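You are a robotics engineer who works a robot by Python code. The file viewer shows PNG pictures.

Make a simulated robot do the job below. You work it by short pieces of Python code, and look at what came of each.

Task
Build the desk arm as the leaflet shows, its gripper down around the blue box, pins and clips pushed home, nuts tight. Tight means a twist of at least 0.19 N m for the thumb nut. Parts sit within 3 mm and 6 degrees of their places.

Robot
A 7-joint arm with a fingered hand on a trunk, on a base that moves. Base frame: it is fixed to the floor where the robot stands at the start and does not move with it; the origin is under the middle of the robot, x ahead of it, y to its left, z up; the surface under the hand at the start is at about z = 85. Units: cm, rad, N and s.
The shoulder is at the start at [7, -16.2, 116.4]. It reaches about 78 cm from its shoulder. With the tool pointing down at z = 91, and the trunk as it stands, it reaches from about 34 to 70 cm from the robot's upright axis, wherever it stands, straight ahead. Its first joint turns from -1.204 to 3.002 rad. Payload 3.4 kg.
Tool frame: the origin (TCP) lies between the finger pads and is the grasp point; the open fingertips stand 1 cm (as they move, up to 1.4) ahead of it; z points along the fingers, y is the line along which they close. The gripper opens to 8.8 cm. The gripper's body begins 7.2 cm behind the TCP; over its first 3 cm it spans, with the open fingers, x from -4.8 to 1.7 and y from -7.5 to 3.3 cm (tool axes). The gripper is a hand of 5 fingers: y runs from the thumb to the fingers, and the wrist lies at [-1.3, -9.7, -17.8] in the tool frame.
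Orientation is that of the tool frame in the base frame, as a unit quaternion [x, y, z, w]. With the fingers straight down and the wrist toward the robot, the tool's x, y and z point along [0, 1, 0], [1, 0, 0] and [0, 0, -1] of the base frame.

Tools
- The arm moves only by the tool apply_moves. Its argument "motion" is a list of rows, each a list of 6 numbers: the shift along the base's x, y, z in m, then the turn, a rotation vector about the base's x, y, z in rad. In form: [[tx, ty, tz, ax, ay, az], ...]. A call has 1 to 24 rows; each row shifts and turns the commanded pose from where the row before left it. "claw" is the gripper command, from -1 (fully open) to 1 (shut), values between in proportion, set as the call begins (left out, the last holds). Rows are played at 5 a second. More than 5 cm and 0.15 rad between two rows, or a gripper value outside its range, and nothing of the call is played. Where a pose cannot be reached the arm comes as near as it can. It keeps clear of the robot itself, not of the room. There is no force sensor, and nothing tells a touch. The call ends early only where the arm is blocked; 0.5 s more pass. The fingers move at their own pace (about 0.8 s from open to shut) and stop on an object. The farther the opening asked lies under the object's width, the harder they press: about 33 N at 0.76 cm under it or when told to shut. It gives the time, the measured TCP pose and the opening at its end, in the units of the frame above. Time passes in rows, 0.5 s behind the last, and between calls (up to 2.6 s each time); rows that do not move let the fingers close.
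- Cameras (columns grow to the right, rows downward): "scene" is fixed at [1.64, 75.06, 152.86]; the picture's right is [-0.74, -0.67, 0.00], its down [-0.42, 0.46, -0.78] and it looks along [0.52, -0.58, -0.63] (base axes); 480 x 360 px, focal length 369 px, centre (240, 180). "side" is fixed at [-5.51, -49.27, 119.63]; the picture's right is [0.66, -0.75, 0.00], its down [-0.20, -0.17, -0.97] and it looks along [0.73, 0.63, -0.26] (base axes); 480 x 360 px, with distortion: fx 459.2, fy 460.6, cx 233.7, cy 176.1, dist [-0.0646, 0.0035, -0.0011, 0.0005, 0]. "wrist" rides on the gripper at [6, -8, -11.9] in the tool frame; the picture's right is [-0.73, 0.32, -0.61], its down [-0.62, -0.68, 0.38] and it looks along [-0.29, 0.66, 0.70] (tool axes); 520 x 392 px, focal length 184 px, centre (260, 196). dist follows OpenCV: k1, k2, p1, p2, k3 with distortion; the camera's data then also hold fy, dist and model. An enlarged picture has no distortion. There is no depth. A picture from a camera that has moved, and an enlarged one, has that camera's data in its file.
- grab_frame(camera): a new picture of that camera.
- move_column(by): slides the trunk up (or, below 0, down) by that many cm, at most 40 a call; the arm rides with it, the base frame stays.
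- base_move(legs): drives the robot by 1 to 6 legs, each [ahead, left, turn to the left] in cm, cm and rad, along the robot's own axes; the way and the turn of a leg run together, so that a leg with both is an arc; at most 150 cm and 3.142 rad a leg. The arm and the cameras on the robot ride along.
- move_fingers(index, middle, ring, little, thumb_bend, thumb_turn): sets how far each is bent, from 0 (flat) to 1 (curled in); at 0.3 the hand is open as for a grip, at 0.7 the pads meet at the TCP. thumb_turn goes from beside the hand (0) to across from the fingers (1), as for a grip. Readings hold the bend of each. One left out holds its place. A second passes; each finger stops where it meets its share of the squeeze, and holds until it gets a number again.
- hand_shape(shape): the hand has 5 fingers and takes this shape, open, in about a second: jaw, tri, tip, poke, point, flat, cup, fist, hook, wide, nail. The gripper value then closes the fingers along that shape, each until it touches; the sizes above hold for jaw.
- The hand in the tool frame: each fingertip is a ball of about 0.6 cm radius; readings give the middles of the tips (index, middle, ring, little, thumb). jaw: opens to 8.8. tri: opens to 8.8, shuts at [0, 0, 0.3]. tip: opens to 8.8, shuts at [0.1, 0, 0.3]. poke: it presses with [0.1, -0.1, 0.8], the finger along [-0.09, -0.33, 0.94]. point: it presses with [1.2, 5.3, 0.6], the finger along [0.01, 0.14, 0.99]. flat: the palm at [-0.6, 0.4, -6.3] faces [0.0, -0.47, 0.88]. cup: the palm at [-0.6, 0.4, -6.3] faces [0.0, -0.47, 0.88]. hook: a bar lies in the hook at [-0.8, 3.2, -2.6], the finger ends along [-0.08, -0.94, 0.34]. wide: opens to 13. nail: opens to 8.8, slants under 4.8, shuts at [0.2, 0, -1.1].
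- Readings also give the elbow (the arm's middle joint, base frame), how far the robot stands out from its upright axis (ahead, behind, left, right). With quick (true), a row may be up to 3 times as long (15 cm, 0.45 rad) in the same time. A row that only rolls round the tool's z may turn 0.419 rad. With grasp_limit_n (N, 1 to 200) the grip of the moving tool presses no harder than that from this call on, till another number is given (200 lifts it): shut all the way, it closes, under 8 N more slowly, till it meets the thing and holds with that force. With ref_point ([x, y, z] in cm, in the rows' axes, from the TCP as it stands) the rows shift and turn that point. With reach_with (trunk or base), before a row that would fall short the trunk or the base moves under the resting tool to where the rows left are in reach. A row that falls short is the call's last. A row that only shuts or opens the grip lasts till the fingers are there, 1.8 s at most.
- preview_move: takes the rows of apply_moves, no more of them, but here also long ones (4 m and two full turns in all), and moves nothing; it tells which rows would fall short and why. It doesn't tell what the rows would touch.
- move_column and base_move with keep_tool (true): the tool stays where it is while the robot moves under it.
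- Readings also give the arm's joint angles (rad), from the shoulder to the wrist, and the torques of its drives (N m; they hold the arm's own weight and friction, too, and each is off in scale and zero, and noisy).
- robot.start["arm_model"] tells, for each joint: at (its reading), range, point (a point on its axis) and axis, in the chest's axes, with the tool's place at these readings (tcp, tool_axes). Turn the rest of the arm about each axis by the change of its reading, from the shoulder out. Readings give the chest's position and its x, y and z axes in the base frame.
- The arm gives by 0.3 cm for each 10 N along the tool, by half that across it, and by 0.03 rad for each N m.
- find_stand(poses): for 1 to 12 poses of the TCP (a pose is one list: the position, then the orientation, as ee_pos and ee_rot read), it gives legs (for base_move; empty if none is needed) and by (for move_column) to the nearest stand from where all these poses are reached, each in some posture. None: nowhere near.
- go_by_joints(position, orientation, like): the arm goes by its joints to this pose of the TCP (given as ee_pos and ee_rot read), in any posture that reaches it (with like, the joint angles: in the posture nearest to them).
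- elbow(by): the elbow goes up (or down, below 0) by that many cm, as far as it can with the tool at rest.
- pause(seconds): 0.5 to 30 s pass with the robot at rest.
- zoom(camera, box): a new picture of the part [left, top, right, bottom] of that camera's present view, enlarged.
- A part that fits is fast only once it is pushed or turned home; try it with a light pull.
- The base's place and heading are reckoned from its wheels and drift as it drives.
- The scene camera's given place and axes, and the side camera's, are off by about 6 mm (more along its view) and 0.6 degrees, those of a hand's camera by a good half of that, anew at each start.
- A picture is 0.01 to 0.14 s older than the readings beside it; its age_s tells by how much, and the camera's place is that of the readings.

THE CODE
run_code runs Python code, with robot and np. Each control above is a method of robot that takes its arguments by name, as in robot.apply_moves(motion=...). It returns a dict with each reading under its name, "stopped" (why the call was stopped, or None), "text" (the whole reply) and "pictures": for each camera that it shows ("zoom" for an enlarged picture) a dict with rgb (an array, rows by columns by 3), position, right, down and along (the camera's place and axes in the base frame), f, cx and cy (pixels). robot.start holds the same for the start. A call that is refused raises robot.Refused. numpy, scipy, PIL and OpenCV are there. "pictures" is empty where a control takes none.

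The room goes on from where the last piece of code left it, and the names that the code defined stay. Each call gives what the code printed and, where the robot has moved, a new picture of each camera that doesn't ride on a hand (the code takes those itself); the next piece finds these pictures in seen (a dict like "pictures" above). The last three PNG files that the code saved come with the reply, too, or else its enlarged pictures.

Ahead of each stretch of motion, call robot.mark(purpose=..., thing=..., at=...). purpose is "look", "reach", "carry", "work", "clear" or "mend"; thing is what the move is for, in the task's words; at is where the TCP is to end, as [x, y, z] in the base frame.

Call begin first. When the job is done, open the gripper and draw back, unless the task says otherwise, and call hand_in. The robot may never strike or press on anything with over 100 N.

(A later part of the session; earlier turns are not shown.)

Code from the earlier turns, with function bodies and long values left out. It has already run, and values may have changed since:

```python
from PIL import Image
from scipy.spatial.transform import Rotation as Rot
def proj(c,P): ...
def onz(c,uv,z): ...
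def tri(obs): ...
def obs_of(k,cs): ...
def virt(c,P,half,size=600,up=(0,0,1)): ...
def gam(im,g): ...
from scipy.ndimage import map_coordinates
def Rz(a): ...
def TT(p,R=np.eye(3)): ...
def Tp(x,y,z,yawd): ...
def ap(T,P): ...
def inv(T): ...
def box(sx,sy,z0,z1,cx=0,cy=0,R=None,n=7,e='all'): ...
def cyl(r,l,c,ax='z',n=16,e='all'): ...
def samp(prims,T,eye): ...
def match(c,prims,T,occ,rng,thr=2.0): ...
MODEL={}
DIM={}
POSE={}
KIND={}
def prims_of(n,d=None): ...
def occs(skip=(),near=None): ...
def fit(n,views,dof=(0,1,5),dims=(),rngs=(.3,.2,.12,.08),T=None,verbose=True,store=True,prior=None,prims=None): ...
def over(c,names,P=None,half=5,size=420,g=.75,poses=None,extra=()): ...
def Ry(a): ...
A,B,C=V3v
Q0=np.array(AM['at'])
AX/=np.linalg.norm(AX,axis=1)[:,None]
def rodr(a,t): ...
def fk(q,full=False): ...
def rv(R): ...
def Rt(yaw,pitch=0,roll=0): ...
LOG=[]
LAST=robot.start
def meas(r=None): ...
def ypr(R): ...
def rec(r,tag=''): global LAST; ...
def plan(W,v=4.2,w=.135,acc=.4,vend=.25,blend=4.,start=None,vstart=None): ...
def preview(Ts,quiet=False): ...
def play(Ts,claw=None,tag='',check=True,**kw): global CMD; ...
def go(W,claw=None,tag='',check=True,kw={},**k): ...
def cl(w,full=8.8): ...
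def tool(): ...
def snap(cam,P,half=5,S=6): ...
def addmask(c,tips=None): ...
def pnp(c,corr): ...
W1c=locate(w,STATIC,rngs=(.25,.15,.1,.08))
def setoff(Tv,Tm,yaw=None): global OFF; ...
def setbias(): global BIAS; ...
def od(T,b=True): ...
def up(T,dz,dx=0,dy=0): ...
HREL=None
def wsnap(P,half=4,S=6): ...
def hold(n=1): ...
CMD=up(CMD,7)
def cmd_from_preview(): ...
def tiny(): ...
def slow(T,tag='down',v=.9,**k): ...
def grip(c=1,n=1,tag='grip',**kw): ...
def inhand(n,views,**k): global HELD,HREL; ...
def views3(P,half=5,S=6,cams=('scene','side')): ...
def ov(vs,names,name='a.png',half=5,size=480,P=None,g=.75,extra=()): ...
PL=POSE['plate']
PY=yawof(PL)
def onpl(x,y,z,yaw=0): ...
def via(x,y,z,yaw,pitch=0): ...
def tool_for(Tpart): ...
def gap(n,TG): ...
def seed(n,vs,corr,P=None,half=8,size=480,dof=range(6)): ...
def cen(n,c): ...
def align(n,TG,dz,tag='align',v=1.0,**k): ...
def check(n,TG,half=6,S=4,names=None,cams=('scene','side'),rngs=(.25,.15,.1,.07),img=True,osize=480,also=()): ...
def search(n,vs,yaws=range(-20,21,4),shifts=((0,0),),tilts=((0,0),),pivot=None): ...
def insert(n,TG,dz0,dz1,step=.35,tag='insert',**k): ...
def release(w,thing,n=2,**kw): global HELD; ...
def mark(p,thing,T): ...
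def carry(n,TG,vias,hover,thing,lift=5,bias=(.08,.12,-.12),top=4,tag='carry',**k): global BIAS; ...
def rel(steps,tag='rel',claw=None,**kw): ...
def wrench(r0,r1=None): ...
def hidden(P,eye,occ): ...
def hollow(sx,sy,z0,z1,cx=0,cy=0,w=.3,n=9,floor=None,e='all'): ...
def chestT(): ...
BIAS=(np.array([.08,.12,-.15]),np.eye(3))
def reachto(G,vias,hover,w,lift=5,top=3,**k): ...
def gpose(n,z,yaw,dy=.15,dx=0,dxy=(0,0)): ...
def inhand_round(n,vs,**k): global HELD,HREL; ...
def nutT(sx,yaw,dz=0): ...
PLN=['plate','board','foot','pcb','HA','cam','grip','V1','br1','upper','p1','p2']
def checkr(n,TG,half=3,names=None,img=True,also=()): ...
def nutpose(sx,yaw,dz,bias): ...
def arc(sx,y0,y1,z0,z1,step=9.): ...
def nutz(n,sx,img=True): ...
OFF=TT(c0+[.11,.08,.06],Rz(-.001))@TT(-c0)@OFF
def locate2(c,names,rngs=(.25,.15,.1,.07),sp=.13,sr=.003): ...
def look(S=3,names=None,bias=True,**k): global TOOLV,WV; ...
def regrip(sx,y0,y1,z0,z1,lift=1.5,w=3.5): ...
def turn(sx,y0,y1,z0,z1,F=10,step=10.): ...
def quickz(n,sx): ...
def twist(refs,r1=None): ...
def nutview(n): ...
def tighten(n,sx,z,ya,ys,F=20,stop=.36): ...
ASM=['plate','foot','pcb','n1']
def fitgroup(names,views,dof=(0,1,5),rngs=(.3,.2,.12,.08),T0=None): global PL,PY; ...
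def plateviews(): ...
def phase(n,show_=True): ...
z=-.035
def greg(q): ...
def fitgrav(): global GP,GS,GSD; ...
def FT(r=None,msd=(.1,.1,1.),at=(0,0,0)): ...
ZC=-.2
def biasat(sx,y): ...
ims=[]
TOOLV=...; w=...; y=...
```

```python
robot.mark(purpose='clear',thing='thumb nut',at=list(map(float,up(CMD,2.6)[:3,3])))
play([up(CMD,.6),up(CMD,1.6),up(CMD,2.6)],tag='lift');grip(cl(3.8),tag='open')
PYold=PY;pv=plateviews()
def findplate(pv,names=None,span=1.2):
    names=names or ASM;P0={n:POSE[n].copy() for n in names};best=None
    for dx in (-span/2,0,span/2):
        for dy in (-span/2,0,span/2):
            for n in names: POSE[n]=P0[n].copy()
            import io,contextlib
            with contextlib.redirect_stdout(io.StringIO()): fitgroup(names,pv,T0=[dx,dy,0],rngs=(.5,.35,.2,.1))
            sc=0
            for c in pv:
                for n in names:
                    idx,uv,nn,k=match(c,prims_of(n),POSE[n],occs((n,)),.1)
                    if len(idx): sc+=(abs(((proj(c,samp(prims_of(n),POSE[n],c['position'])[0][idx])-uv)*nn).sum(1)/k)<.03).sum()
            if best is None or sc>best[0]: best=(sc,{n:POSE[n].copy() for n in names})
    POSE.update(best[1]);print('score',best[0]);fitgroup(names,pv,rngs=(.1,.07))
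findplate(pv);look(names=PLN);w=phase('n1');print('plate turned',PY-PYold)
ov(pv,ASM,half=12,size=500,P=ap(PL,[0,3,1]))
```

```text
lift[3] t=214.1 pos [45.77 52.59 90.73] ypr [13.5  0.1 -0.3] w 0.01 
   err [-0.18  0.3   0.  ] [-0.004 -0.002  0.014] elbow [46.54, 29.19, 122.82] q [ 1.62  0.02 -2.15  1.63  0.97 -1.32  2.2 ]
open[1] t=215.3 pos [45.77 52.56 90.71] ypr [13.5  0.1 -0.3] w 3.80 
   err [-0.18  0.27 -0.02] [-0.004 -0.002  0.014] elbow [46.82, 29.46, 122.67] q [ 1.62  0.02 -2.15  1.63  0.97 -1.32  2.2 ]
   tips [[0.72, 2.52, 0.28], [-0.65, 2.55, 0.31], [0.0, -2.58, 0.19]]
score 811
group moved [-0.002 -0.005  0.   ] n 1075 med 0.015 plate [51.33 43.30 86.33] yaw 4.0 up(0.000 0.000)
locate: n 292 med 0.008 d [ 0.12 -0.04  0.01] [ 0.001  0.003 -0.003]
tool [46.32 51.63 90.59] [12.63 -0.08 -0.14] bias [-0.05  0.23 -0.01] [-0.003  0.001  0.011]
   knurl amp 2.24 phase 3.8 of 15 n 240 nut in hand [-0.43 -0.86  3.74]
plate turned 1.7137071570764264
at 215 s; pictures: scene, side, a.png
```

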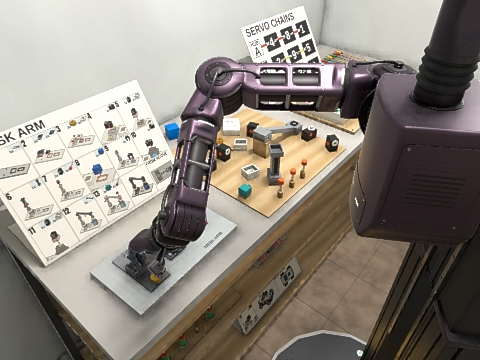

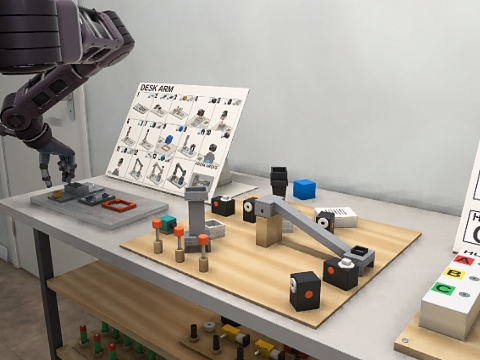

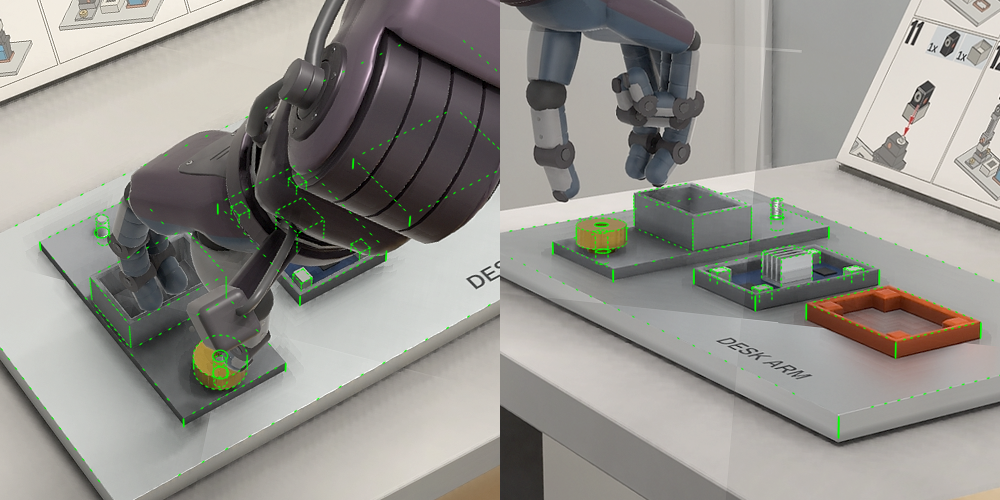

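```python
CMD[:3,:3]=Rz(.010)@CMD[:3,:3];CMD[2,3]+=.15;ZC=0;DB=(-.01,.08,-.17)
MODEL['stick']=lambda sx,sy,h:[box(sx,sy,0,h,n=7,e='nobot')];DIM['stick']=dict(sx=5.5,sy=.6,h=.6)
for n,(u1,u2) in dict(st1=((1001,533),(1081,470)),st2=((1056,576),(1133,511))).items():
    a=onz(C,u1,86.1);b=onz(C,u2,86.1);print(a,b);KIND[n]='stick';POSE[n]=Tp(*((a+b)/2)[:2],85.45,np.degrees(np.arctan2(*(b-a)[1::-1])))
    fit(n,[C,W1c],dims=['sx','sy','h'])
MODEL['hold']=lambda r,h:[cyl(r,h,(0,0,h/2))];DIM['hold']=dict(r=.75,h=2.5)
for i in (1,2,3): KIND['h%d'%i]='hold';POSE['h%d'%i]=Tp(*POSE['p%d'%i][:2,3],85.45,0)
fit('h3',[A,B],dof=(0,1),dims=['r','h'])
a=tri(obs_of('LF',[A,B,C]))[0];b=tri(obs_of('LF2',[A,B,C]))[0];c=tri(obs_of('LF3',[A,B,C]))[0]
ey=(b-a)/np.linalg.norm(b-a);ez=(c-a)-ey*((c-a)@ey);hz=np.linalg.norm(ez);ez/=hz
EXTRA=[([box(.4,np.linalg.norm(b-a),0,hz,.2,np.linalg.norm(b-a)/2)],TT(a,np.array([np.cross(ey,ez),ey,ez]).T),'leaflet'),([box(62,170,-4,0)],Tp(68.6,0,84.9,0),'table')]
def handsph(w):
    h=w/2+.6;S=[]
    def ch(pts,n=3):
        for p,q in zip(pts,pts[1:]): S.extend(np.array(p)*(1-t)+np.array(q)*t for t in np.linspace(0,1,n+1))
    sl=np.interp(w,[1,8.8],[1.0,.3])
    for x in (.7,-.7): ch([(x,h,.3,.6),(x,h+sl,-1.1,.68),(x,h*.75+2.0,-3.3,.75),(x,2.6,-7,1.)])
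    ch([(0,-h,.2,.67),(0,-h-sl*.7,-1.5,.75),(0,-h*.7-2.2,-4,.9),(-.2,-4.2,-7,1.5)])
    ch([(-2.1,-.5,-4.6,.6),(-2.1,.5,-3.4,.7),(-2.1,2.6,-3.4,.75),(-2.2,2.3,-7.3,1.)]);ch([(-3.1,-.6,-5.2,.6),(-3.3,.3,-4.2,.7),(-3.7,2.3,-4.2,.75),(-3.8,2,-7.7,1.)])
    for x in (.2,-1.5,-3.3): ch([(x,1.8,-8.2,1.5),(x,-6,-9.2,1.5)],5)
    ch([(-1.3,-6,-12,3.6),(-1.3,-9.7,-17.8,4.6)],2);ch([(6.2,-8.3,-12.2,1.9),(2,-9,-14.5,1.3)],2)
    return np.array(S)
def clearance(Ts,w,skip=(),top=4,held=None):
    S=handsph(w);Ts=Ts if isinstance(Ts,list) else [Ts]
    if held:
        Q=samp(prims_of(held),HREL,np.array([50,0,0.]))[0];S=np.vstack([S,np.c_[Q,np.zeros(len(Q))]])
    P=np.vstack([ap(T,S[:,:3]) for T in Ts]);r=np.tile(S[:,3],len(Ts));out=[]
    for pr,T,n in [(prims_of(n),POSE[n],n) for n in POSE if n not in skip and n!=held]+[e for e in EXTRA if e[2] not in skip]:
        best=(99,0)
        for p in pr:
            q=ap(inv(T@p['T']),P)
            d=abs(q)-p['h'] if p['k']=='b' else np.c_[np.hypot(q[:,0],q[:,1])-p['h'][0],abs(q[:,2])-p['h'][2]]
            d=np.linalg.norm(np.maximum(d,0),axis=1)+np.minimum(d.max(1),0)-r;i=d.argmin()
            if d[i]<best[0]: best=(d[i],i)
        out.append((round(float(best[0]),2),n,int(best[1]//len(S)),np.round(S[best[1]%len(S),:3],1).tolist()))
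    return sorted(out)[:top]
for y in (-50,-40,-25,-10,5,30): print(y,clearance(gpose('n2',1.22,y),3.6,('n2','board','table'),3))
```

```text
[67.519  5.967 86.1  ] [73.013  5.979 86.1  ]
st1 [70.09 5.83 85.45] yaw 1.2 up(0.000 0.000) {'sx': 5.41, 'sy': 0.59, 'h': 0.94} n [49, 49] med 0.006
[67.557  3.33  86.1  ] [73.133  3.279 86.1  ]
st2 [70.16 3.21 85.45] yaw 1.1 up(0.000 0.000) {'sx': 5.42, 'sy': 0.55, 'h': 0.93} n [41, 47] med 0.007
h3 [43.15 -0.37 85.45] yaw 0.0 up(0.000 0.000) {'r': 0.77, 'h': 2.28} n [33, 34] med 0.009
-50 [(-0.06, 'st2', 0, [0.0, -2.4, 0.2]), (0.05, 'cover', 0, [-0.7, 3.2, -1.1]), (0.79, 'st1', 0, [0.0, -2.6, -0.4])]
-40 [(-0.32, 'st2', 0, [0.0, -2.4, 0.2]), (0.34, 'cover', 0, [-0.7, 3.2, -1.1]), (1.06, 'st1', 0, [0.0, -2.6, -0.4])]
-25 [(-0.57, 'st2', 0, [0.0, -2.4, 0.2]), (1.15, 'cover', 0, [-0.7, 3.2, -1.1]), (1.56, 'st1', 0, [0.0, -2.6, -0.4])]
-10 [(-0.48, 'st2', 0, [0.0, -2.4, 0.2]), (1.72, 'cover', 0, [-2.1, 2.6, -3.4]), (2.12, 'st1', 0, [0.0, -2.4, 0.2])]
5 [(0.08, 'st2', 0, [0.0, -2.4, 0.2]), (1.56, 'grip', 0, [0.7, 2.6, -7.0]), (1.85, 'br2', 0, [0.0, -3.3, -2.3])]
30 [(0.27, 'grip', 0, [0.7, 3.0, -5.8]), (1.01, 'st2', 0, [0.0, -2.4, 0.2]), (1.5, 'br2', 0, [0.0, -3.3, -2.3])]
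at 215 s; pictures: none, as the robot has not moved
```

```python
def safe(Ts,w,skip=(),held=None,need=.3,top=3,first=1):
    c=clearance([OFF@T for T in Ts[first:]],w,skip,top,held);print('   clear',c)
    if c[0][0]<need: raise RuntimeError('too close')
def reachto(G,vias,hover,w,thing,lift=5,top=3,need=.5,skip=(),**k):
    global BIAS
    BIAS=(np.array(DB),np.eye(3));mark('reach',thing,G)
    W=([up(CMD,lift)] if lift else [])+[via(*v) for v in vias]+[od(up(G,hover+top)),od(up(G,hover))]
    Ts=plan(W,blend=6,vend=.12,acc=.3,**k);safe(Ts,w,skip,need=need,first=2)
    play(Ts,claw=cl(w),tag='reach');look();print('to go',np.round(G[:3,3]-TOOLV[:3,3],2))
def carry(n,TG,vias,hover,thing,lift=5,top=4,tag='carry',need=.2,skip=(),**k):
    global BIAS
    W=[up(CMD,lift)];BIAS=(np.array(DB),np.eye(3));Ht=tool_for(up(TG,hover));print('hover',np.round(Ht[:3,3],2),np.round(ypr(Ht[:3,:3]),1))
    mark('carry',thing,tool_for(TG));W+=[via(*v) for v in vias]+[od(up(Ht,top)),od(Ht)]
    Ts=plan(W,blend=6,vend=.12,acc=.3,**k);safe(Ts,LAST['gripper_width']+.4,skip,n,need=need,first=1);safe(Ts[:-4],LAST['gripper_width']+.4,skip,n,need=1.0,first=4)
    return play(Ts,tag=tag)
G=gpose('n2',1.24,18);print(clearance(G,3.4,('n2','board','table'),3))
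reachto(G,[(55,34,101,14),(63,12,104,16),(72,2.5,101,18)],2.6,3.4,'thumb nut',lift=4)
vs=views3(POSE['n2'][:3,3],3);fit('n2',vs,dof=(0,1));ov(vs,'n2',half=4,size=400)
```

```text
[(0.55, 'st2', 0, [0.0, -2.3, 0.2]), (0.94, 'grip', 0, [0.7, 3.0, -5.8]), (1.62, 'br2', 0, [0.0, -3.2, -2.3])]
   clear [(1.11, 'grip', 15, [0.7, 2.3, 0.3]), (1.94, 'n2', 18, [0.0, -2.3, 0.2]), (2.49, 'st2', 18, [0.0, -2.3, 0.2])]
reach[21] t=220.0 pos [74.59  3.6  89.2 ] ypr [18.6 -0.1  0.1] w 3.23 
   err [ 0.2 -0.  -0.4] [ 0.001  0.002 -0.001] elbow [45.0, -9.39, 121.62] q [ 1.6   1.37 -2.19  1.38  1.34 -0.38  0.52]
locate: n 676 med 0.014 d [-0.18  0.06  0.03] [-0.001  0.     0.   ]
tool [74.24  2.43 89.09] [17.96 -0.1   0.04] bias [ 0.02  0.06 -0.37] [ 0.     0.002 -0.001]
to go [-0.03  0.02 -2.4 ]
n2 [74.07 2.42 85.45] yaw 20.1 up(0.000 0.000) {} n [60, 5, 49] med 0.014
at 220 s; pictures: scene, side, a.png
```

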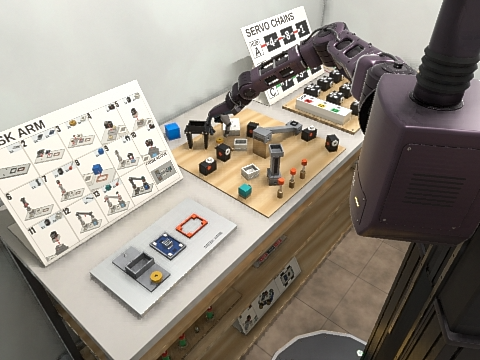

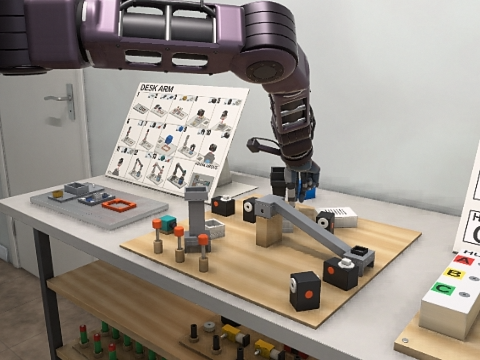

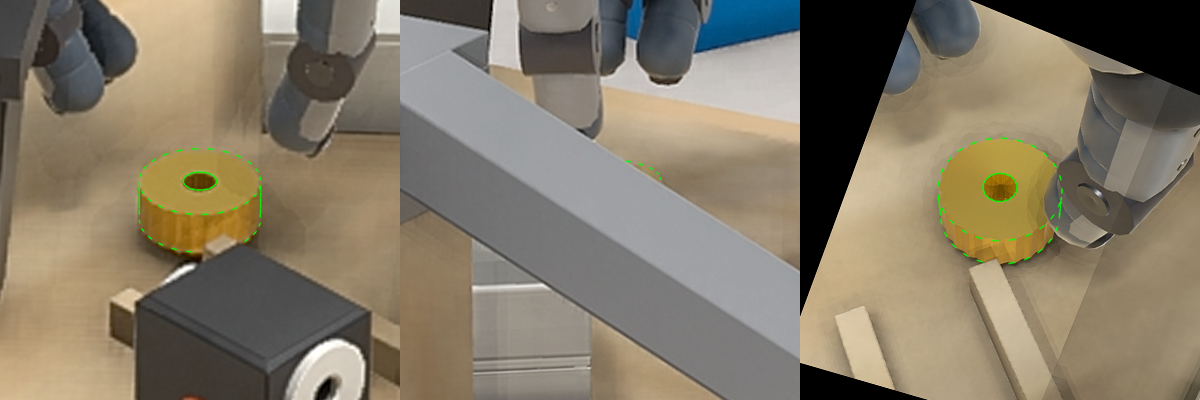

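```python
DB=(0,.08,-.3)
G=gpose('n2',1.24,18);slow(G,v=.7);grip(1,grasp_limit_n=10)
look();vs=views3(POSE['n2'][:3,3],3);POSE['n2']=TT(POSE['n2'][:3,3],Rz(np.radians(18)));inhand_round('n2',vs)
fit('grip',[WV,snap('scene',POSE['grip'][:3,3]+[0,0,4],6)],store=False)
HREL=TT([HREL[0,3],HREL[1,3],HREL[2,3]],inv(TT([0,0,0],Rt(18)))[:3,:3]@Rz(np.radians(18)))
TG=nutT(5.2,125)
carry('n2',TG,[(72,2,100,22),(60,18,103,60),(56,40,99,105)],1.4,'thumb nut',lift=8,skip=('st2',))
vs=checkr('n2',TG,names=PLN,also=['plate'])
```

```text
down[5] t=222.0 pos [74.29  3.83 87.  ] ypr [18.6  0.1  0.1] w 3.23 
   err [-0.07  0.19 -0.2 ] [ 0.002  0.001 -0.001] elbow [45.58, -8.77, 119.88] q [ 1.43  1.34 -2.09  1.33  1.29 -0.32  0.57]
grip[1] t=223.5 pos [74.28  3.88 87.04] ypr [18.6  0.1  0.1] w 1.90 
   err [-0.08  0.24 -0.16] [ 0.002  0.001 -0.001] elbow [45.84, -8.68, 120.21] q [ 1.43  1.34 -2.09  1.33  1.29 -0.32  0.57]
   tips [[0.69, 1.22, 0.31], [-0.75, 1.51, 0.23], [0.1, -1.48, 0.16]]
locate: n 569 med 0.015 d [-0.   -0.05 -0.14] [-0.001  0.002  0.001]
tool [74.12  2.61 86.77] [17.99 -0.01  0.03] bias [-0.08  0.2  -0.29] [ 0.001  0.002 -0.001]
n2 [74.11 2.38 85.50] yaw 18.0 up(0.048 0.020) {} n [60, 7, 22] med 0.010
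   in hand [-0.22 -0.08  1.27] tilt [0.052 0.005]
grip [77.19 9.04 85.45] yaw -52.6 up(0.000 0.000) {} n [153, 174] med 0.015
hover [55.72 51.7  89.54] [125.  -0.   0.]
   clear [(1.07, 'grip', 0, [0.7, 2.3, -0.6]), (1.28, 'foot', 20, [0.7, 1.8, 0.3]), (1.44, 'plate', 20, [-1.1, 0.8, 0.8])]
   clear [(6.0, 'foot', 13, [0.7, 1.8, 0.3]), (6.41, 'grip', 0, [0.7, 1.8, 0.3]), (6.74, 'plate', 13, [-0.7, 1.8, 0.3])]
carry[22] t=228.4 pos [55.4  52.93 89.94] ypr [125.7   0.3  -0.1] w 1.83 
   err [ 0.1   0.32 -0.03] [0.006 0.002 0.001] elbow [48.29, 24.4, 114.55] q [ 1.28  0.21 -1.56  0.73  2.06 -1.08 -1.31]
locate: n 324 med 0.014 d [-0.06  0.12 -0.06] [0.001 0.001 0.001]
tool [55.77 52.05 89.75] [125.1    0.41  -0.06] bias [ 0.05  0.43 -0.09] [0.006 0.003 0.002]
n2 [56.05 52.21 88.44] yaw 125.1 up(0.008 0.010) {} n [54, 56, 23] med 0.013
   in hand [-0.31 -0.04  1.3 ] tilt [ 0.011 -0.014]
   off target (plate axes) [0.128 0.437 1.576] axis [0.008 0.01  1.   ] [[0.69, 1.22, 0.31], [-0.75, 1.51, 0.23], [0.0, -1.45, 0.26]]
at 228 s; pictures: scene, side, a.png
```

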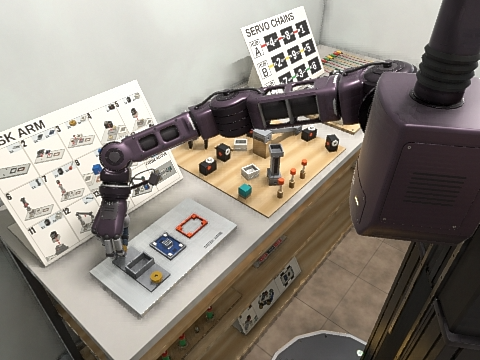

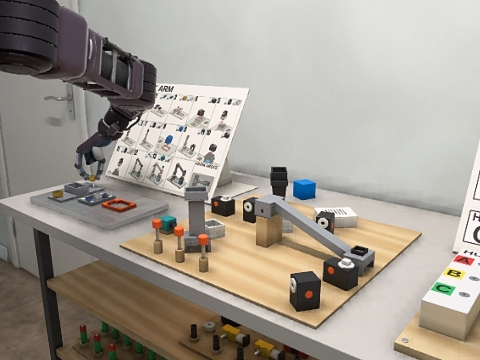

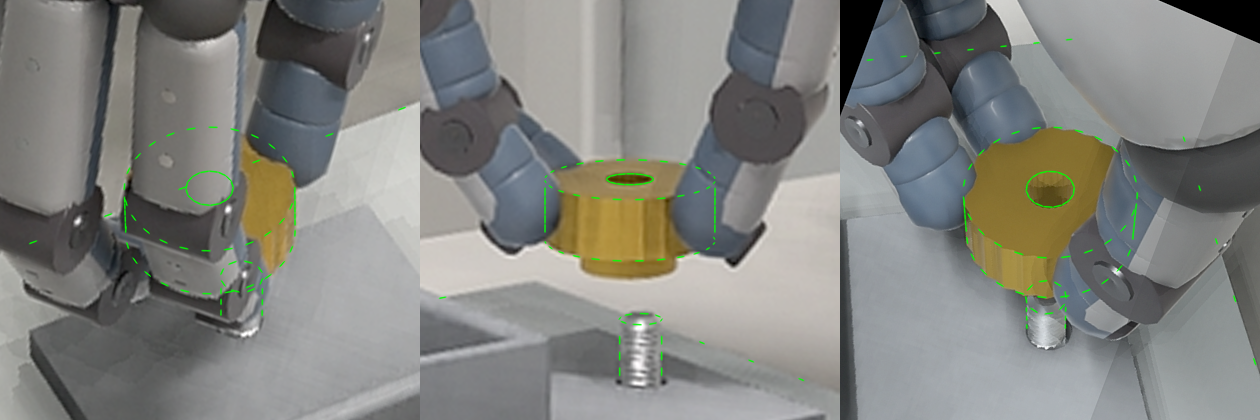

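```python
align('n2',TG,1.18)
vs=checkr('n2',TG,names=PLN,also=['plate'])
```

```text
align[2] t=229.9 pos [55.22 52.4  89.41] ypr [125.9   0.4  -0.7] w 1.83 
   err [ 0.03  0.24 -0.16] [0.002 0.001 0.005] elbow [49.13, 23.02, 114.78] q [ 1.31  0.25 -1.64  0.81  2.12 -1.02 -1.3 ]
locate: n 327 med 0.019 d [-0.07  0.11  0.02] [-0.001  0.003 -0.   ]
tool [55.57 51.51 89.3 ] [125.15   0.4   -0.54] bias [-0.04  0.35 -0.14] [0.001 0.004 0.004]
n2 [55.86 51.62 88.02] yaw 125.1 up(-0.005 0.014) {} n [48, 57, 23] med 0.014
   in hand [-0.29 -0.08  1.28] tilt [ 0.021 -0.013]
   off target (plate axes) [-0.1   -0.132  1.155] axis [-0.005  0.014  1.   ] [[0.69, 1.22, 0.31], [-0.75, 1.51, 0.23], [0.0, -1.45, 0.26]]
at 230 s; pictures: scene, side, a.png
```

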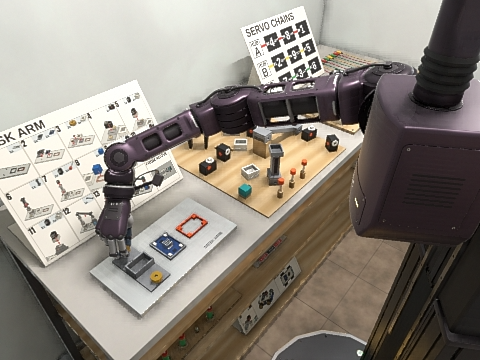

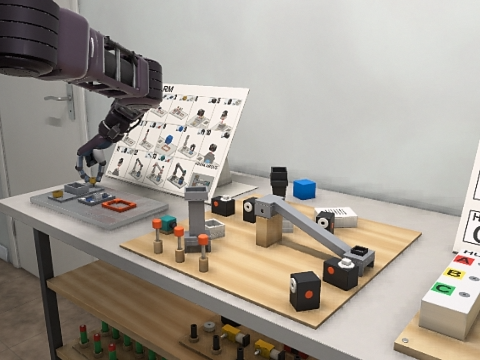

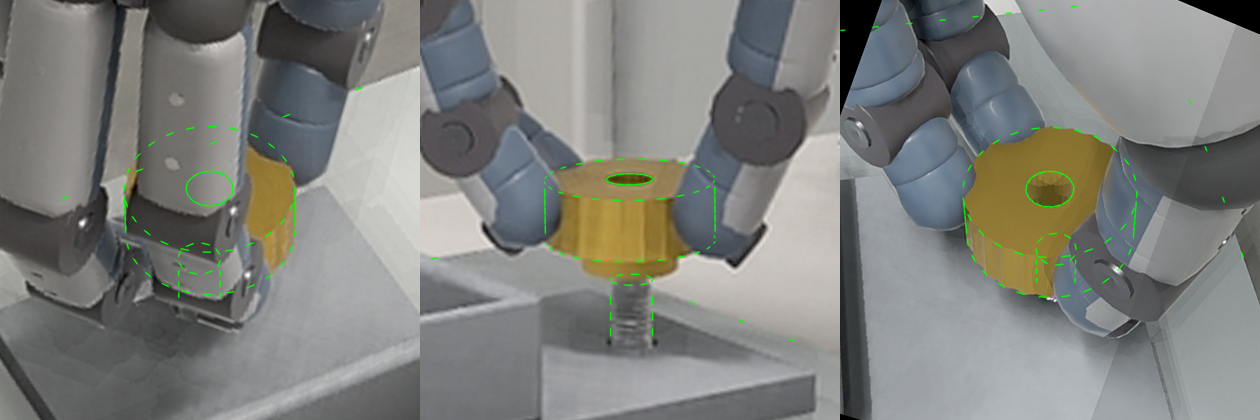

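```python
BIAS=(BIAS[0]+[.03,.04,0],BIAS[1])
insert('n2',TG,1.15,.2,step=.24);print(FT())
vs=checkr('n2',TG,names=PLN,also=['plate'])
for y in (-10,-20,-30): print(y,preview([od(tool_for(nutT(5.2,yy,.4))) for yy in np.linspace(120,y,20)],True))
```

```text
insert[5] t=231.3 pos [55.23 52.5  88.59] ypr [125.4   1.1  -1.1] w 1.83 
   err [-0.03  0.26 -0.03] [ 0.003 -0.002 -0.001] elbow [48.8, 23.17, 113.89] q [ 1.28  0.24 -1.62  0.78  2.12 -1.01 -1.33]
F [ 1.1 -0.3  4. ] M [-0.04 -0.05 -0.07]
locate: n 317 med 0.012 d [0.01 0.07 0.02] [ 0.     0.002 -0.002]
tool [55.67 51.57 88.47] [124.6    1.16  -1.01] bias [-0.01  0.33 -0.01] [ 0.003 -0.    -0.003]
n2 [55.97 51.75 87.24] yaw 124.6 up(0.002 0.009) {} n [47, 57, 19] med 0.012
   in hand [-0.32 -0.05  1.24] tilt [ 0.027 -0.024]
   off target (plate axes) [ 0.017 -0.017  0.371] axis [0.002 0.009 1.   ] [[0.71, 1.21, 0.27], [-0.75, 1.51, 0.23], [0.0, -1.45, 0.26]]
-10 True
-20 True
-30 True
at 231 s; pictures: scene, side, a.png
```

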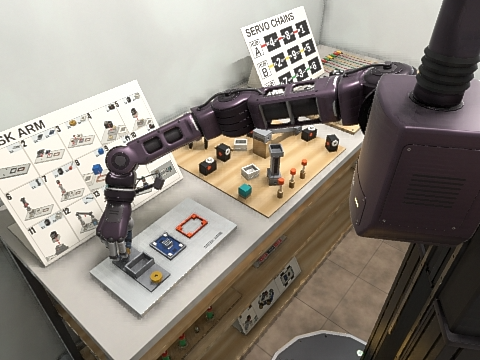

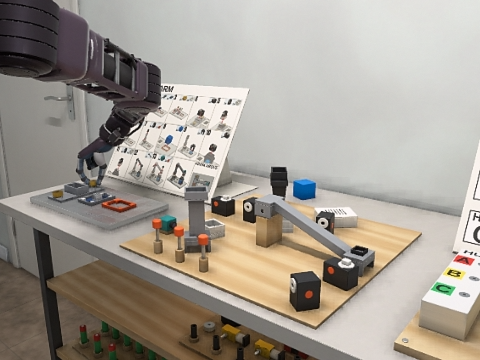

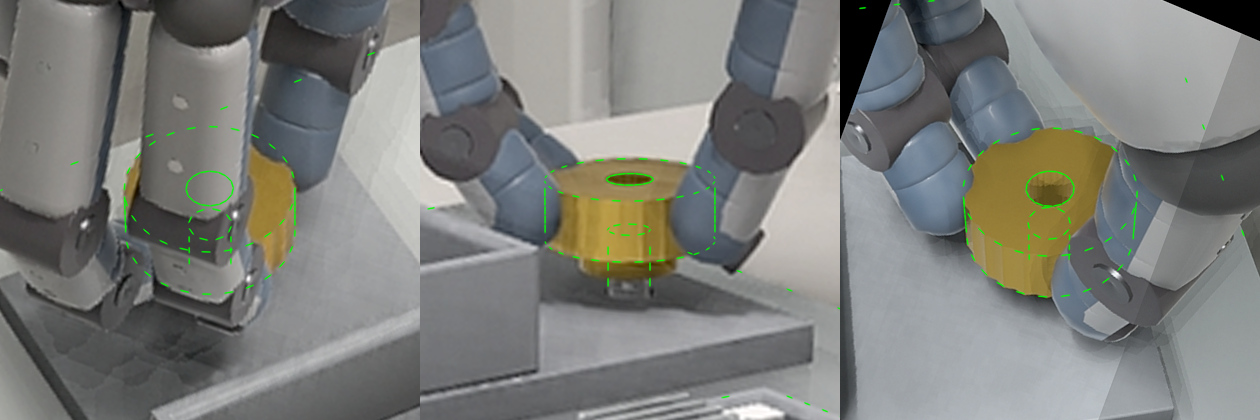

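```python
NOFF=np.array([.32,.05,0]);BT={-15:np.array([-.02,.17,-.14]),135:np.array([-.02,.33,-.14])}
def nutpose(sx,yaw,dz,bias):
    R=Rt(yaw);P=ap(PL,[sx,8.12,.54+dz+1.24])+R@NOFF-np.array(bias)
    return inv(OFF)@TT(P,R)
def biasat(sx,y):
    ks=sorted(BT);return np.array([np.interp(y,ks,[BT[k][i] for k in ks]) for i in range(3)])
robot.mark(purpose='work',thing='thumb nut',at=list(map(float,nutpose(5.2,-15,.2,(0,0,0))[:3,3])))
play(arc(5.2,125,-15,.25,.2,8.5),tag='turn');print(FT());HELD=None
look(names=PLN);z,c=quickz('n2',5.2);BT[-15][:2]=BIAS[0][:2];im1=over(c,'n2',half=2.5,size=400)
NOFF=np.array([-.02,.14,0])
regrip(5.2,-15,135,z-.05,z+.03);look(names=PLN);w=phase('n2');BT[135]=BIAS[0].copy()
Image.fromarray(np.hstack([im1,gam(virt(w,POSE['n2'][:3,3]+[0,0,1],3,400)['rgb'],.7)])).save('a.png')
```

```text
turn[18] t=235.2 pos [55.68 53.05 88.5 ] ypr [-14.2  -0.2  -0. ] w 1.75 
   err [ 0.01  0.16 -0.08] [0.    0.003 0.002] elbow [44.89, 30.38, 117.02] q [ 1.41 -0.02 -1.97  1.04  1.02 -1.42  2.09]
F [ 2.2 -0.5  3.9] M [ 0.   -0.03  0.1 ]
locate: n 288 med 0.034 d [ 0.09  0.02 -0.04] [-0.003  0.001  0.004]
tool [56.2  52.07 88.33] [-14.66  -0.17  -0.19] bias [ 0.1   0.18 -0.12] [-0.002  0.004  0.006]
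   nut height 0.342 [0.29, -0.01, 0.06] [[0.69, 1.05, 0.15], [-0.75, 1.51, 0.23], [0.04, -1.49, 0.26]]
back[18] t=240.1 pos [55.43 52.84 88.62] ypr [135.8   0.3  -0.2] w 3.59 
   err [-0.03  0.3  -0.14] [0.006 0.    0.002] elbow [45.41, 29.04, 114.06] q [ 1.29  0.02 -1.66  0.33  2.25 -1.27 -1.67]
locate: n 320 med 0.018 d [ 0.   -0.01 -0.01] [-0.001  0.003 -0.   ]
tool [55.86 51.83 88.47] [135.1    0.34  -0.05] bias [-0.02  0.28 -0.15] [0.005 0.004 0.002]
   knurl amp 2.61 phase 3.4 of 15 n 314 nut in hand [-0.03 -0.13  1.26]
at 240 s; pictures: scene, side, a.png
```

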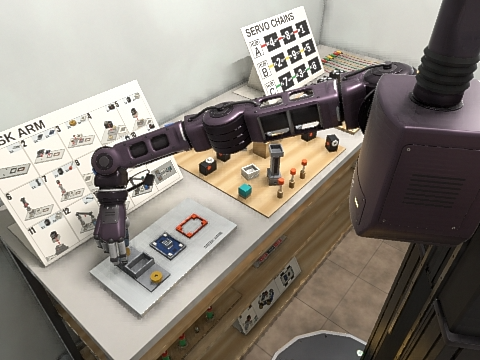

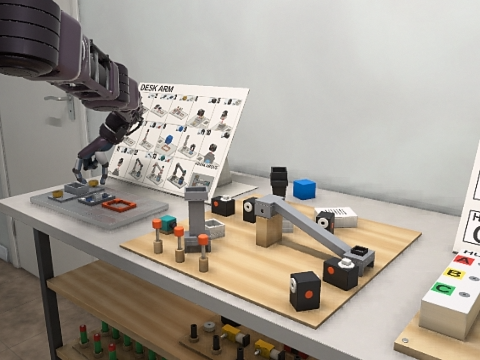

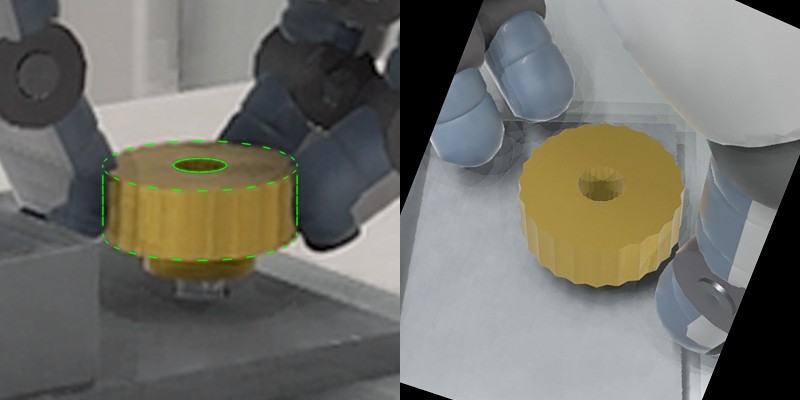

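```python
BT[-15]=np.array([.03,.17,-.14])
import io,contextlib
ya=135;ims=[]
for i in range(8):
    buf=io.StringIO()
    try:
        with contextlib.redirect_stdout(buf):
            turn(5.2,ya,-17,z+.03,z-.01,F=9,step=9.);f=FT();tips=[LAST['fingertips'][k] for k in(0,1,4)];z2,c=quickz('n2',5.2)
            Tn=fit('n2',[c],dof=(0,1),rngs=(.3,.15,.08),verbose=False,store=False);sh=(Tn[:3,3]-POSE['n2'][:3,3])@c['right']
            ok=z-z2>.02 and abs(sh)<.12;z=z2
            if ok: regrip(5.2,-17,128,z-.03,z+.03);ya=128
    except Exception as e: print(buf.getvalue());raise
    print(i,'height %.3f'%z,f,'shift %.2f'%sh,tips,'q4',LAST['joint angles'][3])
    if not ok: break
look(names=PLN);w=phase('n2')
Image.fromarray(np.hstack([over(c,'n2',half=2.5,size=400),gam(virt(w,POSE['n2'][:3,3]+[0,0,1],3,400)['rgb'],.7)])).save('a.png')
```

```text
0 height 0.301 F [ 3.4  1.1 -1.1] M [ 0.02 -0.02  0.07] shift -0.02 [[0.68, 1.15, 0.29], [-0.66, 1.29, 0.23], [0.06, -1.72, 0.24]] q4 0.611
1 height 0.260 F [ 0.5 -0.9 -0. ] M [-0.    0.03 -0.06] shift 0.02 [[0.71, 1.24, 0.29], [-0.65, 1.33, 0.29], [-0.04, -1.65, 0.17]] q4 0.609
2 height 0.221 F [ 1.6 -2.1  0.6] M [ 0.02 -0.    0.07] shift -0.02 [[0.81, 1.17, 0.28], [-0.68, 1.31, 0.28], [-0.08, -1.77, 0.23]] q4 0.599
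3 height 0.185 F [-2.4 -2.2 -1.2] M [-0.01  0.04  0.05] shift -0.02 [[0.69, 1.3, 0.29], [-0.78, 1.29, 0.23], [0.04, -1.71, 0.21]] q4 0.593
4 height 0.146 F [-2.3 -4.1 -0.8] M [ 0.    0.02 -0.04] shift -0.00 [[0.73, 1.26, 0.23], [-0.81, 1.3, 0.26], [-0.04, -1.63, 0.21]] q4 0.588
5 height 0.108 F [-1.4 -7.4 -1.7] M [0.01 0.01 0.05] shift -0.02 [[0.72, 1.13, 0.31], [-0.81, 1.1, 0.42], [-0.15, -1.78, 0.27]] q4 0.562
6 height 0.067 F [-3.  -5.7 -1.1] M [-0.03  0.   -0.01] shift -0.01 [[0.7, 1.17, 0.26], [-0.79, 1.26, 0.36], [-0.03, -1.76, 0.37]] q4 0.585
7 height 0.032 F [-2.6 -6.5  1.2] M [0.02 0.11 0.07] shift 0.00 [[0.67, 1.25, 0.25], [-0.76, 1.2, 0.33], [-0.09, -1.69, 0.15]] q4 0.543
locate: n 325 med 0.014 d [ 0.06  0.06 -0.06] [-0.001  0.002  0.001]
tool [56.05 52.04 88.45] [128.64   0.13  -0.01] bias [0.15 0.43 0.14] [0.002 0.001 0.011]
   knurl amp 2.52 phase 14.4 of 15 n 315 nut in hand [ 0.24 -0.18  1.55]
at 320 s; pictures: scene, side, a.png
```

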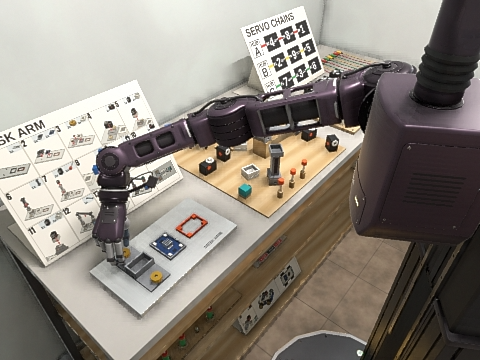

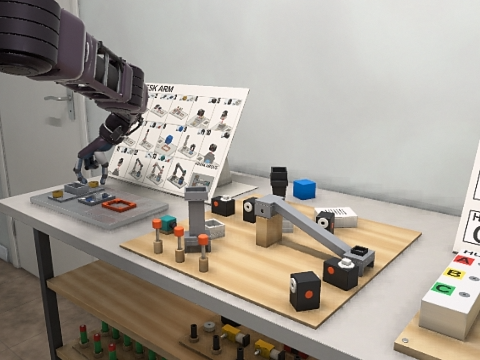

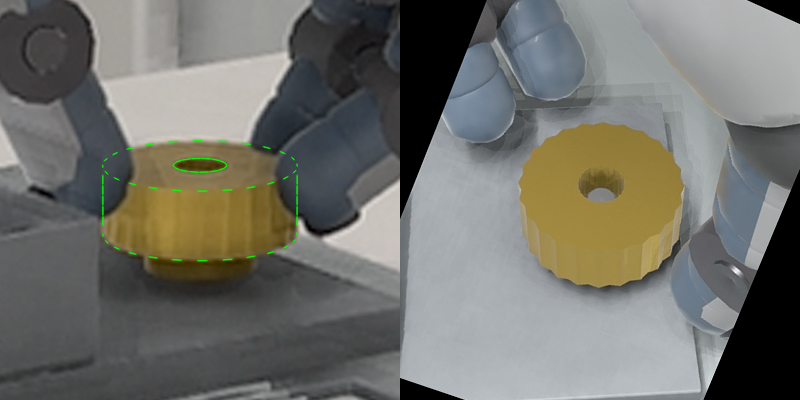

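```python
def rows_q(Ts,start):
    p=start.copy();o=[]
    for T in Ts:
        d=np.round((T[:3,3]-p[:3,3])/100,4);a=np.round(rv(T[:3,:3]@p[:3,:3].T),3);o.append([float(x) for x in np.r_[d,a]])
        p=TT(p[:3,3]+d*100,Rot.from_rotvec(a).as_matrix()@p[:3,:3])
    return o,p
def play(Ts,claw=None,tag='',check=True,**kw):
    global CMD
    if check and not preview(Ts,True): raise RuntimeError('preview failed')
    n=int(np.ceil(len(Ts)/24));sz=int(np.ceil(len(Ts)/n))
    for i in range(0,len(Ts),sz):
        ch=Ts[i:i+sz];k=dict(kw)
        if claw is not None and i==0: k['claw']=float(claw)
        rows,p=rows_q(ch,CMD);r=robot.apply_moves(motion=rows,**k);CMD=p;rec(r,'%s[%d]'%(tag,len(ch)))
        e=meas()[:3,3]-CMD[:3,3];er=rv(meas()[:3,:3]@CMD[:3,:3].T)
        if tag not in('grip','open'): print('   err',np.round(e,2),np.round(er,3),'elbow',np.round(r['elbow']),'q',np.round(r['joint angles'],2))
        if r['stopped'] or 'short' in r['text'] or 'blocked' in r['text']: print(r['text']);raise RuntimeError('stopped')
    return r
CMD[:3,3]+=[.17,.14,.29];CMD[:3,:3]=Rz(.009)@CMD[:3,:3]
play([nutpose(5.2,128,z,biasat(0,128))],tag='down')
turn(5.2,128,-17,z,z-.04,F=9,step=9.);print(FT());z,c=quickz('n2',5.2)
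regrip(5.2,-17,110,z-.04,z-.02);look(names=PLN);w=phase('n2')
Image.fromarray(np.hstack([over(c,'n2',half=2.5,size=400),gam(virt(w,POSE['n2'][:3,3]+[0,0,1],3,400)['rgb'],.7)])).save('a.png')
```

```text
down[1] t=320.8 pos [55.55 52.74 88.28] ypr [129.   -0.   -0.1] w 3.59 
   err [ 0.08  0.13 -0.14] [ 0.001 -0.002  0.006] elbow [ 47.  26. 113.] q [ 1.26  0.14 -1.55  0.58  2.09 -1.14 -1.45]
turn[21] t=326.0 pos [55.55 52.75 88.23] ypr [-16.4  -0.3   0. ] w 1.66 
   err [-0.07  0.21 -0.15] [ 0.002  0.004 -0.002] elbow [ 45.  30. 117.] q [ 1.43 -0.03 -2.01  1.04  1.07 -1.42  2.13]
F [ 2.4 -2.2 -0.8] M [ 0.02 -0.01  0.1 ]
   nut height -0.006 [-0.21, 0.09, 0.13] [[0.64, 1.3, 0.41], [-0.73, 1.27, 0.29], [0.12, -1.54, 0.22]]
back[17] t=330.4 pos [55.48 52.66 88.16] ypr [110.6  -0.2   0. ] w 3.57 
   err [-0.02  0.02 -0.2 ] [-0.004 -0.001 -0.001] elbow [ 50.  22. 114.] q [ 1.31  0.3  -1.7   0.97  2.02 -0.8  -0.95]
locate: n 208 med 0.028 d [-0.05  0.04  0.11] [ 0.003  0.002 -0.   ]
tool [55.86 51.71 88.13] [109.93  -0.05   0.09] bias [-0.07  0.07 -0.09] [-0.001  0.001 -0.001]
   knurl amp 3.36 phase 10.5 of 15 n 351 nut in hand [-0.09 -0.13  1.27]
at 330 s; pictures: scene, side, a.png
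```

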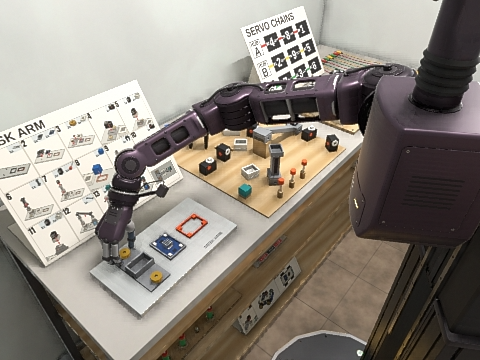

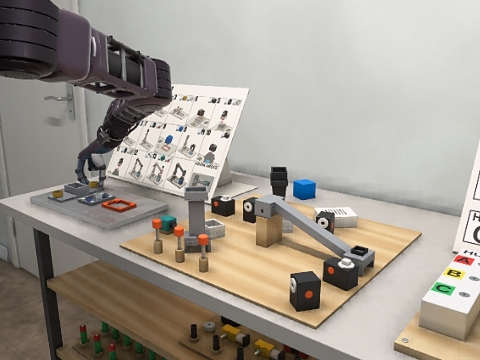

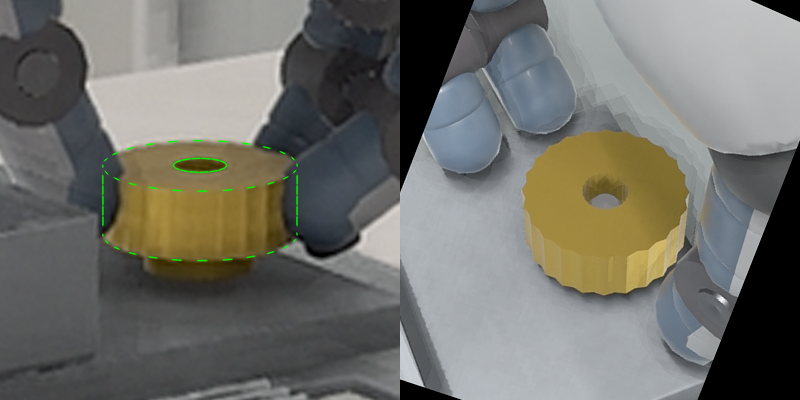

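```python
fitgrav()
BT={-15:np.array([0,.15,-.14]),110:np.array([-.05,.13,-.14])}
def tstep(n,sx,y,y1,z,ims):
    global TOOLV
    play(arc(sx,y,y1,z,z,6.),tag='tight');TOOLV=tool();w=phase(n);ims.append(gam(virt(w,POSE[n][:3,3]+[0,0,1],2.2,260)['rgb'],.75));ft=LAST['fingertips']
    s=FT(at=(0,-.14,.3));print('  ',[ft[i] for i in(0,1,4)],s,LAST['joint torques'][6]);mz=float(s.replace(']',' ').split()[-1])
    return mz,(ft[1][1]<.8 or ft[0][1]<.8 or ft[4][1]>-1.3)
turn(5.2,110,60,-.03,-.04,F=18,step=8);TOOLV=tool();phase('n2');print(FT(at=(0,-.14,.3)))
y=60;ims=[]
for y1 in (50,40,30,20,10,0,-10):
    mz,bad=tstep('n2',5.2,y,y1,-.05,ims);y=y1
    if bad or mz>.27: break
Image.fromarray(np.hstack(ims)).save('a.png')
```

```text
51 resid [0.36 0.39 0.17 0.26 0.09 0.07 0.03]
turn[11] t=333.8 pos [55.65 52.93 88.13] ypr [60.5 -0.2  0.2] w 1.71 
   err [ 0.01  0.19 -0.21] [-0.001  0.004 -0.004] elbow [ 51.  21. 118.] q [ 1.48  0.33 -2.03  1.38  0.94 -0.61  1.04]
   knurl amp 1.17 phase 14.2 of 15 n 194 nut in hand [ 0.03 -0.26  1.13]
F [-1.1 -1.5 -2.1] M [0.02 0.01 0.02]
tight[3] t=335.1 pos [55.69 52.9  88.15] ypr [51.   0.2 -0.2] w 1.53 
   err [ 0.04  0.18 -0.18] [ 0.001 -0.004  0.005] elbow [ 51.  21. 118.] q [ 1.44  0.32 -1.98  1.41  0.82 -0.76  1.25]
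   knurl amp 1.05 phase 6.1 of 15 n 182 nut in hand [ 0.02 -0.23  1.15]
   [[0.81, 1.07, 0.28], [-0.71, 1.23, 0.33], [-0.03, -1.66, 0.26]] F [-2.6 -2.2 -1.9] M [0.03 0.05 0.01] 0.06
tight[3] t=336.1 pos [55.68 52.86 88.26] ypr [40.7 -0.   0.1] w 1.49 
   err [ 0.02  0.16 -0.07] [0.001 0.002 0.001] elbow [ 50.  22. 118.] q [ 1.44  0.29 -1.97  1.41  0.78 -0.9   1.44]
   knurl amp 1.17 phase 9.5 of 15 n 176 nut in hand [-0.03 -0.16  1.26]
   [[0.81, 1.07, 0.28], [-0.71, 1.23, 0.33], [-0.03, -1.66, 0.26]] F [ 0.6 -2.3 -0.6] M [ 0.05  0.02 -0.  ] 0.1
tight[3] t=337.2 pos [55.65 52.83 88.26] ypr [30.9 -0.1 -0.3] w 1.58 
   err [-0.02  0.15 -0.07] [-0.005 -0.001  0.004] elbow [ 50.  23. 117.] q [ 1.42  0.25 -1.94  1.4   0.76 -1.04  1.57]
   knurl amp 1.51 phase 0.8 of 15 n 192 nut in hand [-0.03 -0.11  1.26]
   [[0.8, 1.18, 0.26], [-0.71, 1.23, 0.33], [-0.03, -1.51, 0.2]] F [-0.8 -1.7 -0.4] M [ 0.04  0.   -0.02] 0.06
tight[3] t=338.3 pos [55.68 52.78 88.23] ypr [20.6 -0.2  0. ] w 1.61 
   err [ 0.01  0.13 -0.1 ] [-0.001  0.003 -0.001] elbow [ 49.  24. 117.] q [ 1.4   0.21 -1.93  1.35  0.78 -1.15  1.71]
   knurl amp 1.81 phase 6.0 of 15 n 200 nut in hand [-0.08 -0.09  1.23]
   [[0.71, 1.21, 0.32], [-0.94, 1.24, 0.29], [-0.16, -1.56, 0.19]] F [-0.3  0.   0. ] M [0.02 0.05 0.09] 0.1
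tight[3] t=339.2 pos [55.7  52.81 88.19] ypr [11.  -0.1 -0.4] w 1.60 
   err [ 0.03  0.18 -0.14] [-0.007  0.001  0.004] elbow [ 48.  26. 116.] q [ 1.38  0.16 -1.9   1.29  0.8  -1.27  1.81]
   knurl amp 2.13 phase 12.8 of 15 n 215 nut in hand [-0.1  -0.1   1.19]
   [[0.64, 1.1, 0.29], [-0.86, 1.22, 0.25], [-0.16, -1.56, 0.19]] F [0.6 0.  0.7] M [ 0.04 -0.03  0.13] 0.12
tight[3] t=340.2 pos [55.71 52.8  88.18] ypr [ 1.1 -0.2 -0.4] w 1.60 
   err [ 0.04  0.2  -0.15] [-0.007  0.004  0.006] elbow [ 47.  28. 117.] q [ 1.42  0.08 -1.97  1.21  0.92 -1.31  1.96]
   knurl amp 1.94 phase 5.4 of 15 n 212 nut in hand [-0.12 -0.07  1.18]
   [[0.64, 1.1, 0.29], [-0.85, 1.32, 0.14], [-0.25, -1.66, 0.17]] F [0.2 0.9 0.7] M [0.02 0.01 0.08] 0.07
tight[3] t=341.2 pos [55.68 52.78 88.21] ypr [-9.2 -0.4 -0.3] w 1.62 
   err [ 0.02  0.2  -0.12] [-0.004  0.007  0.002] elbow [ 46.  30. 118.] q [ 1.47 -0.   -2.08  1.12  1.07 -1.34  2.09]
   knurl amp 1.61 phase 13.4 of 15 n 218 nut in hand [-0.1  -0.03  1.21]
   [[0.79, 1.16, 0.33], [-0.85, 1.32, 0.14], [-0.28, -1.53, 0.06]] F [ 3.2  1.3 -0.4] M [ 0.01 -0.07  0.2 ] 0.11
at 341 s; pictures: scene, side, a.png
```

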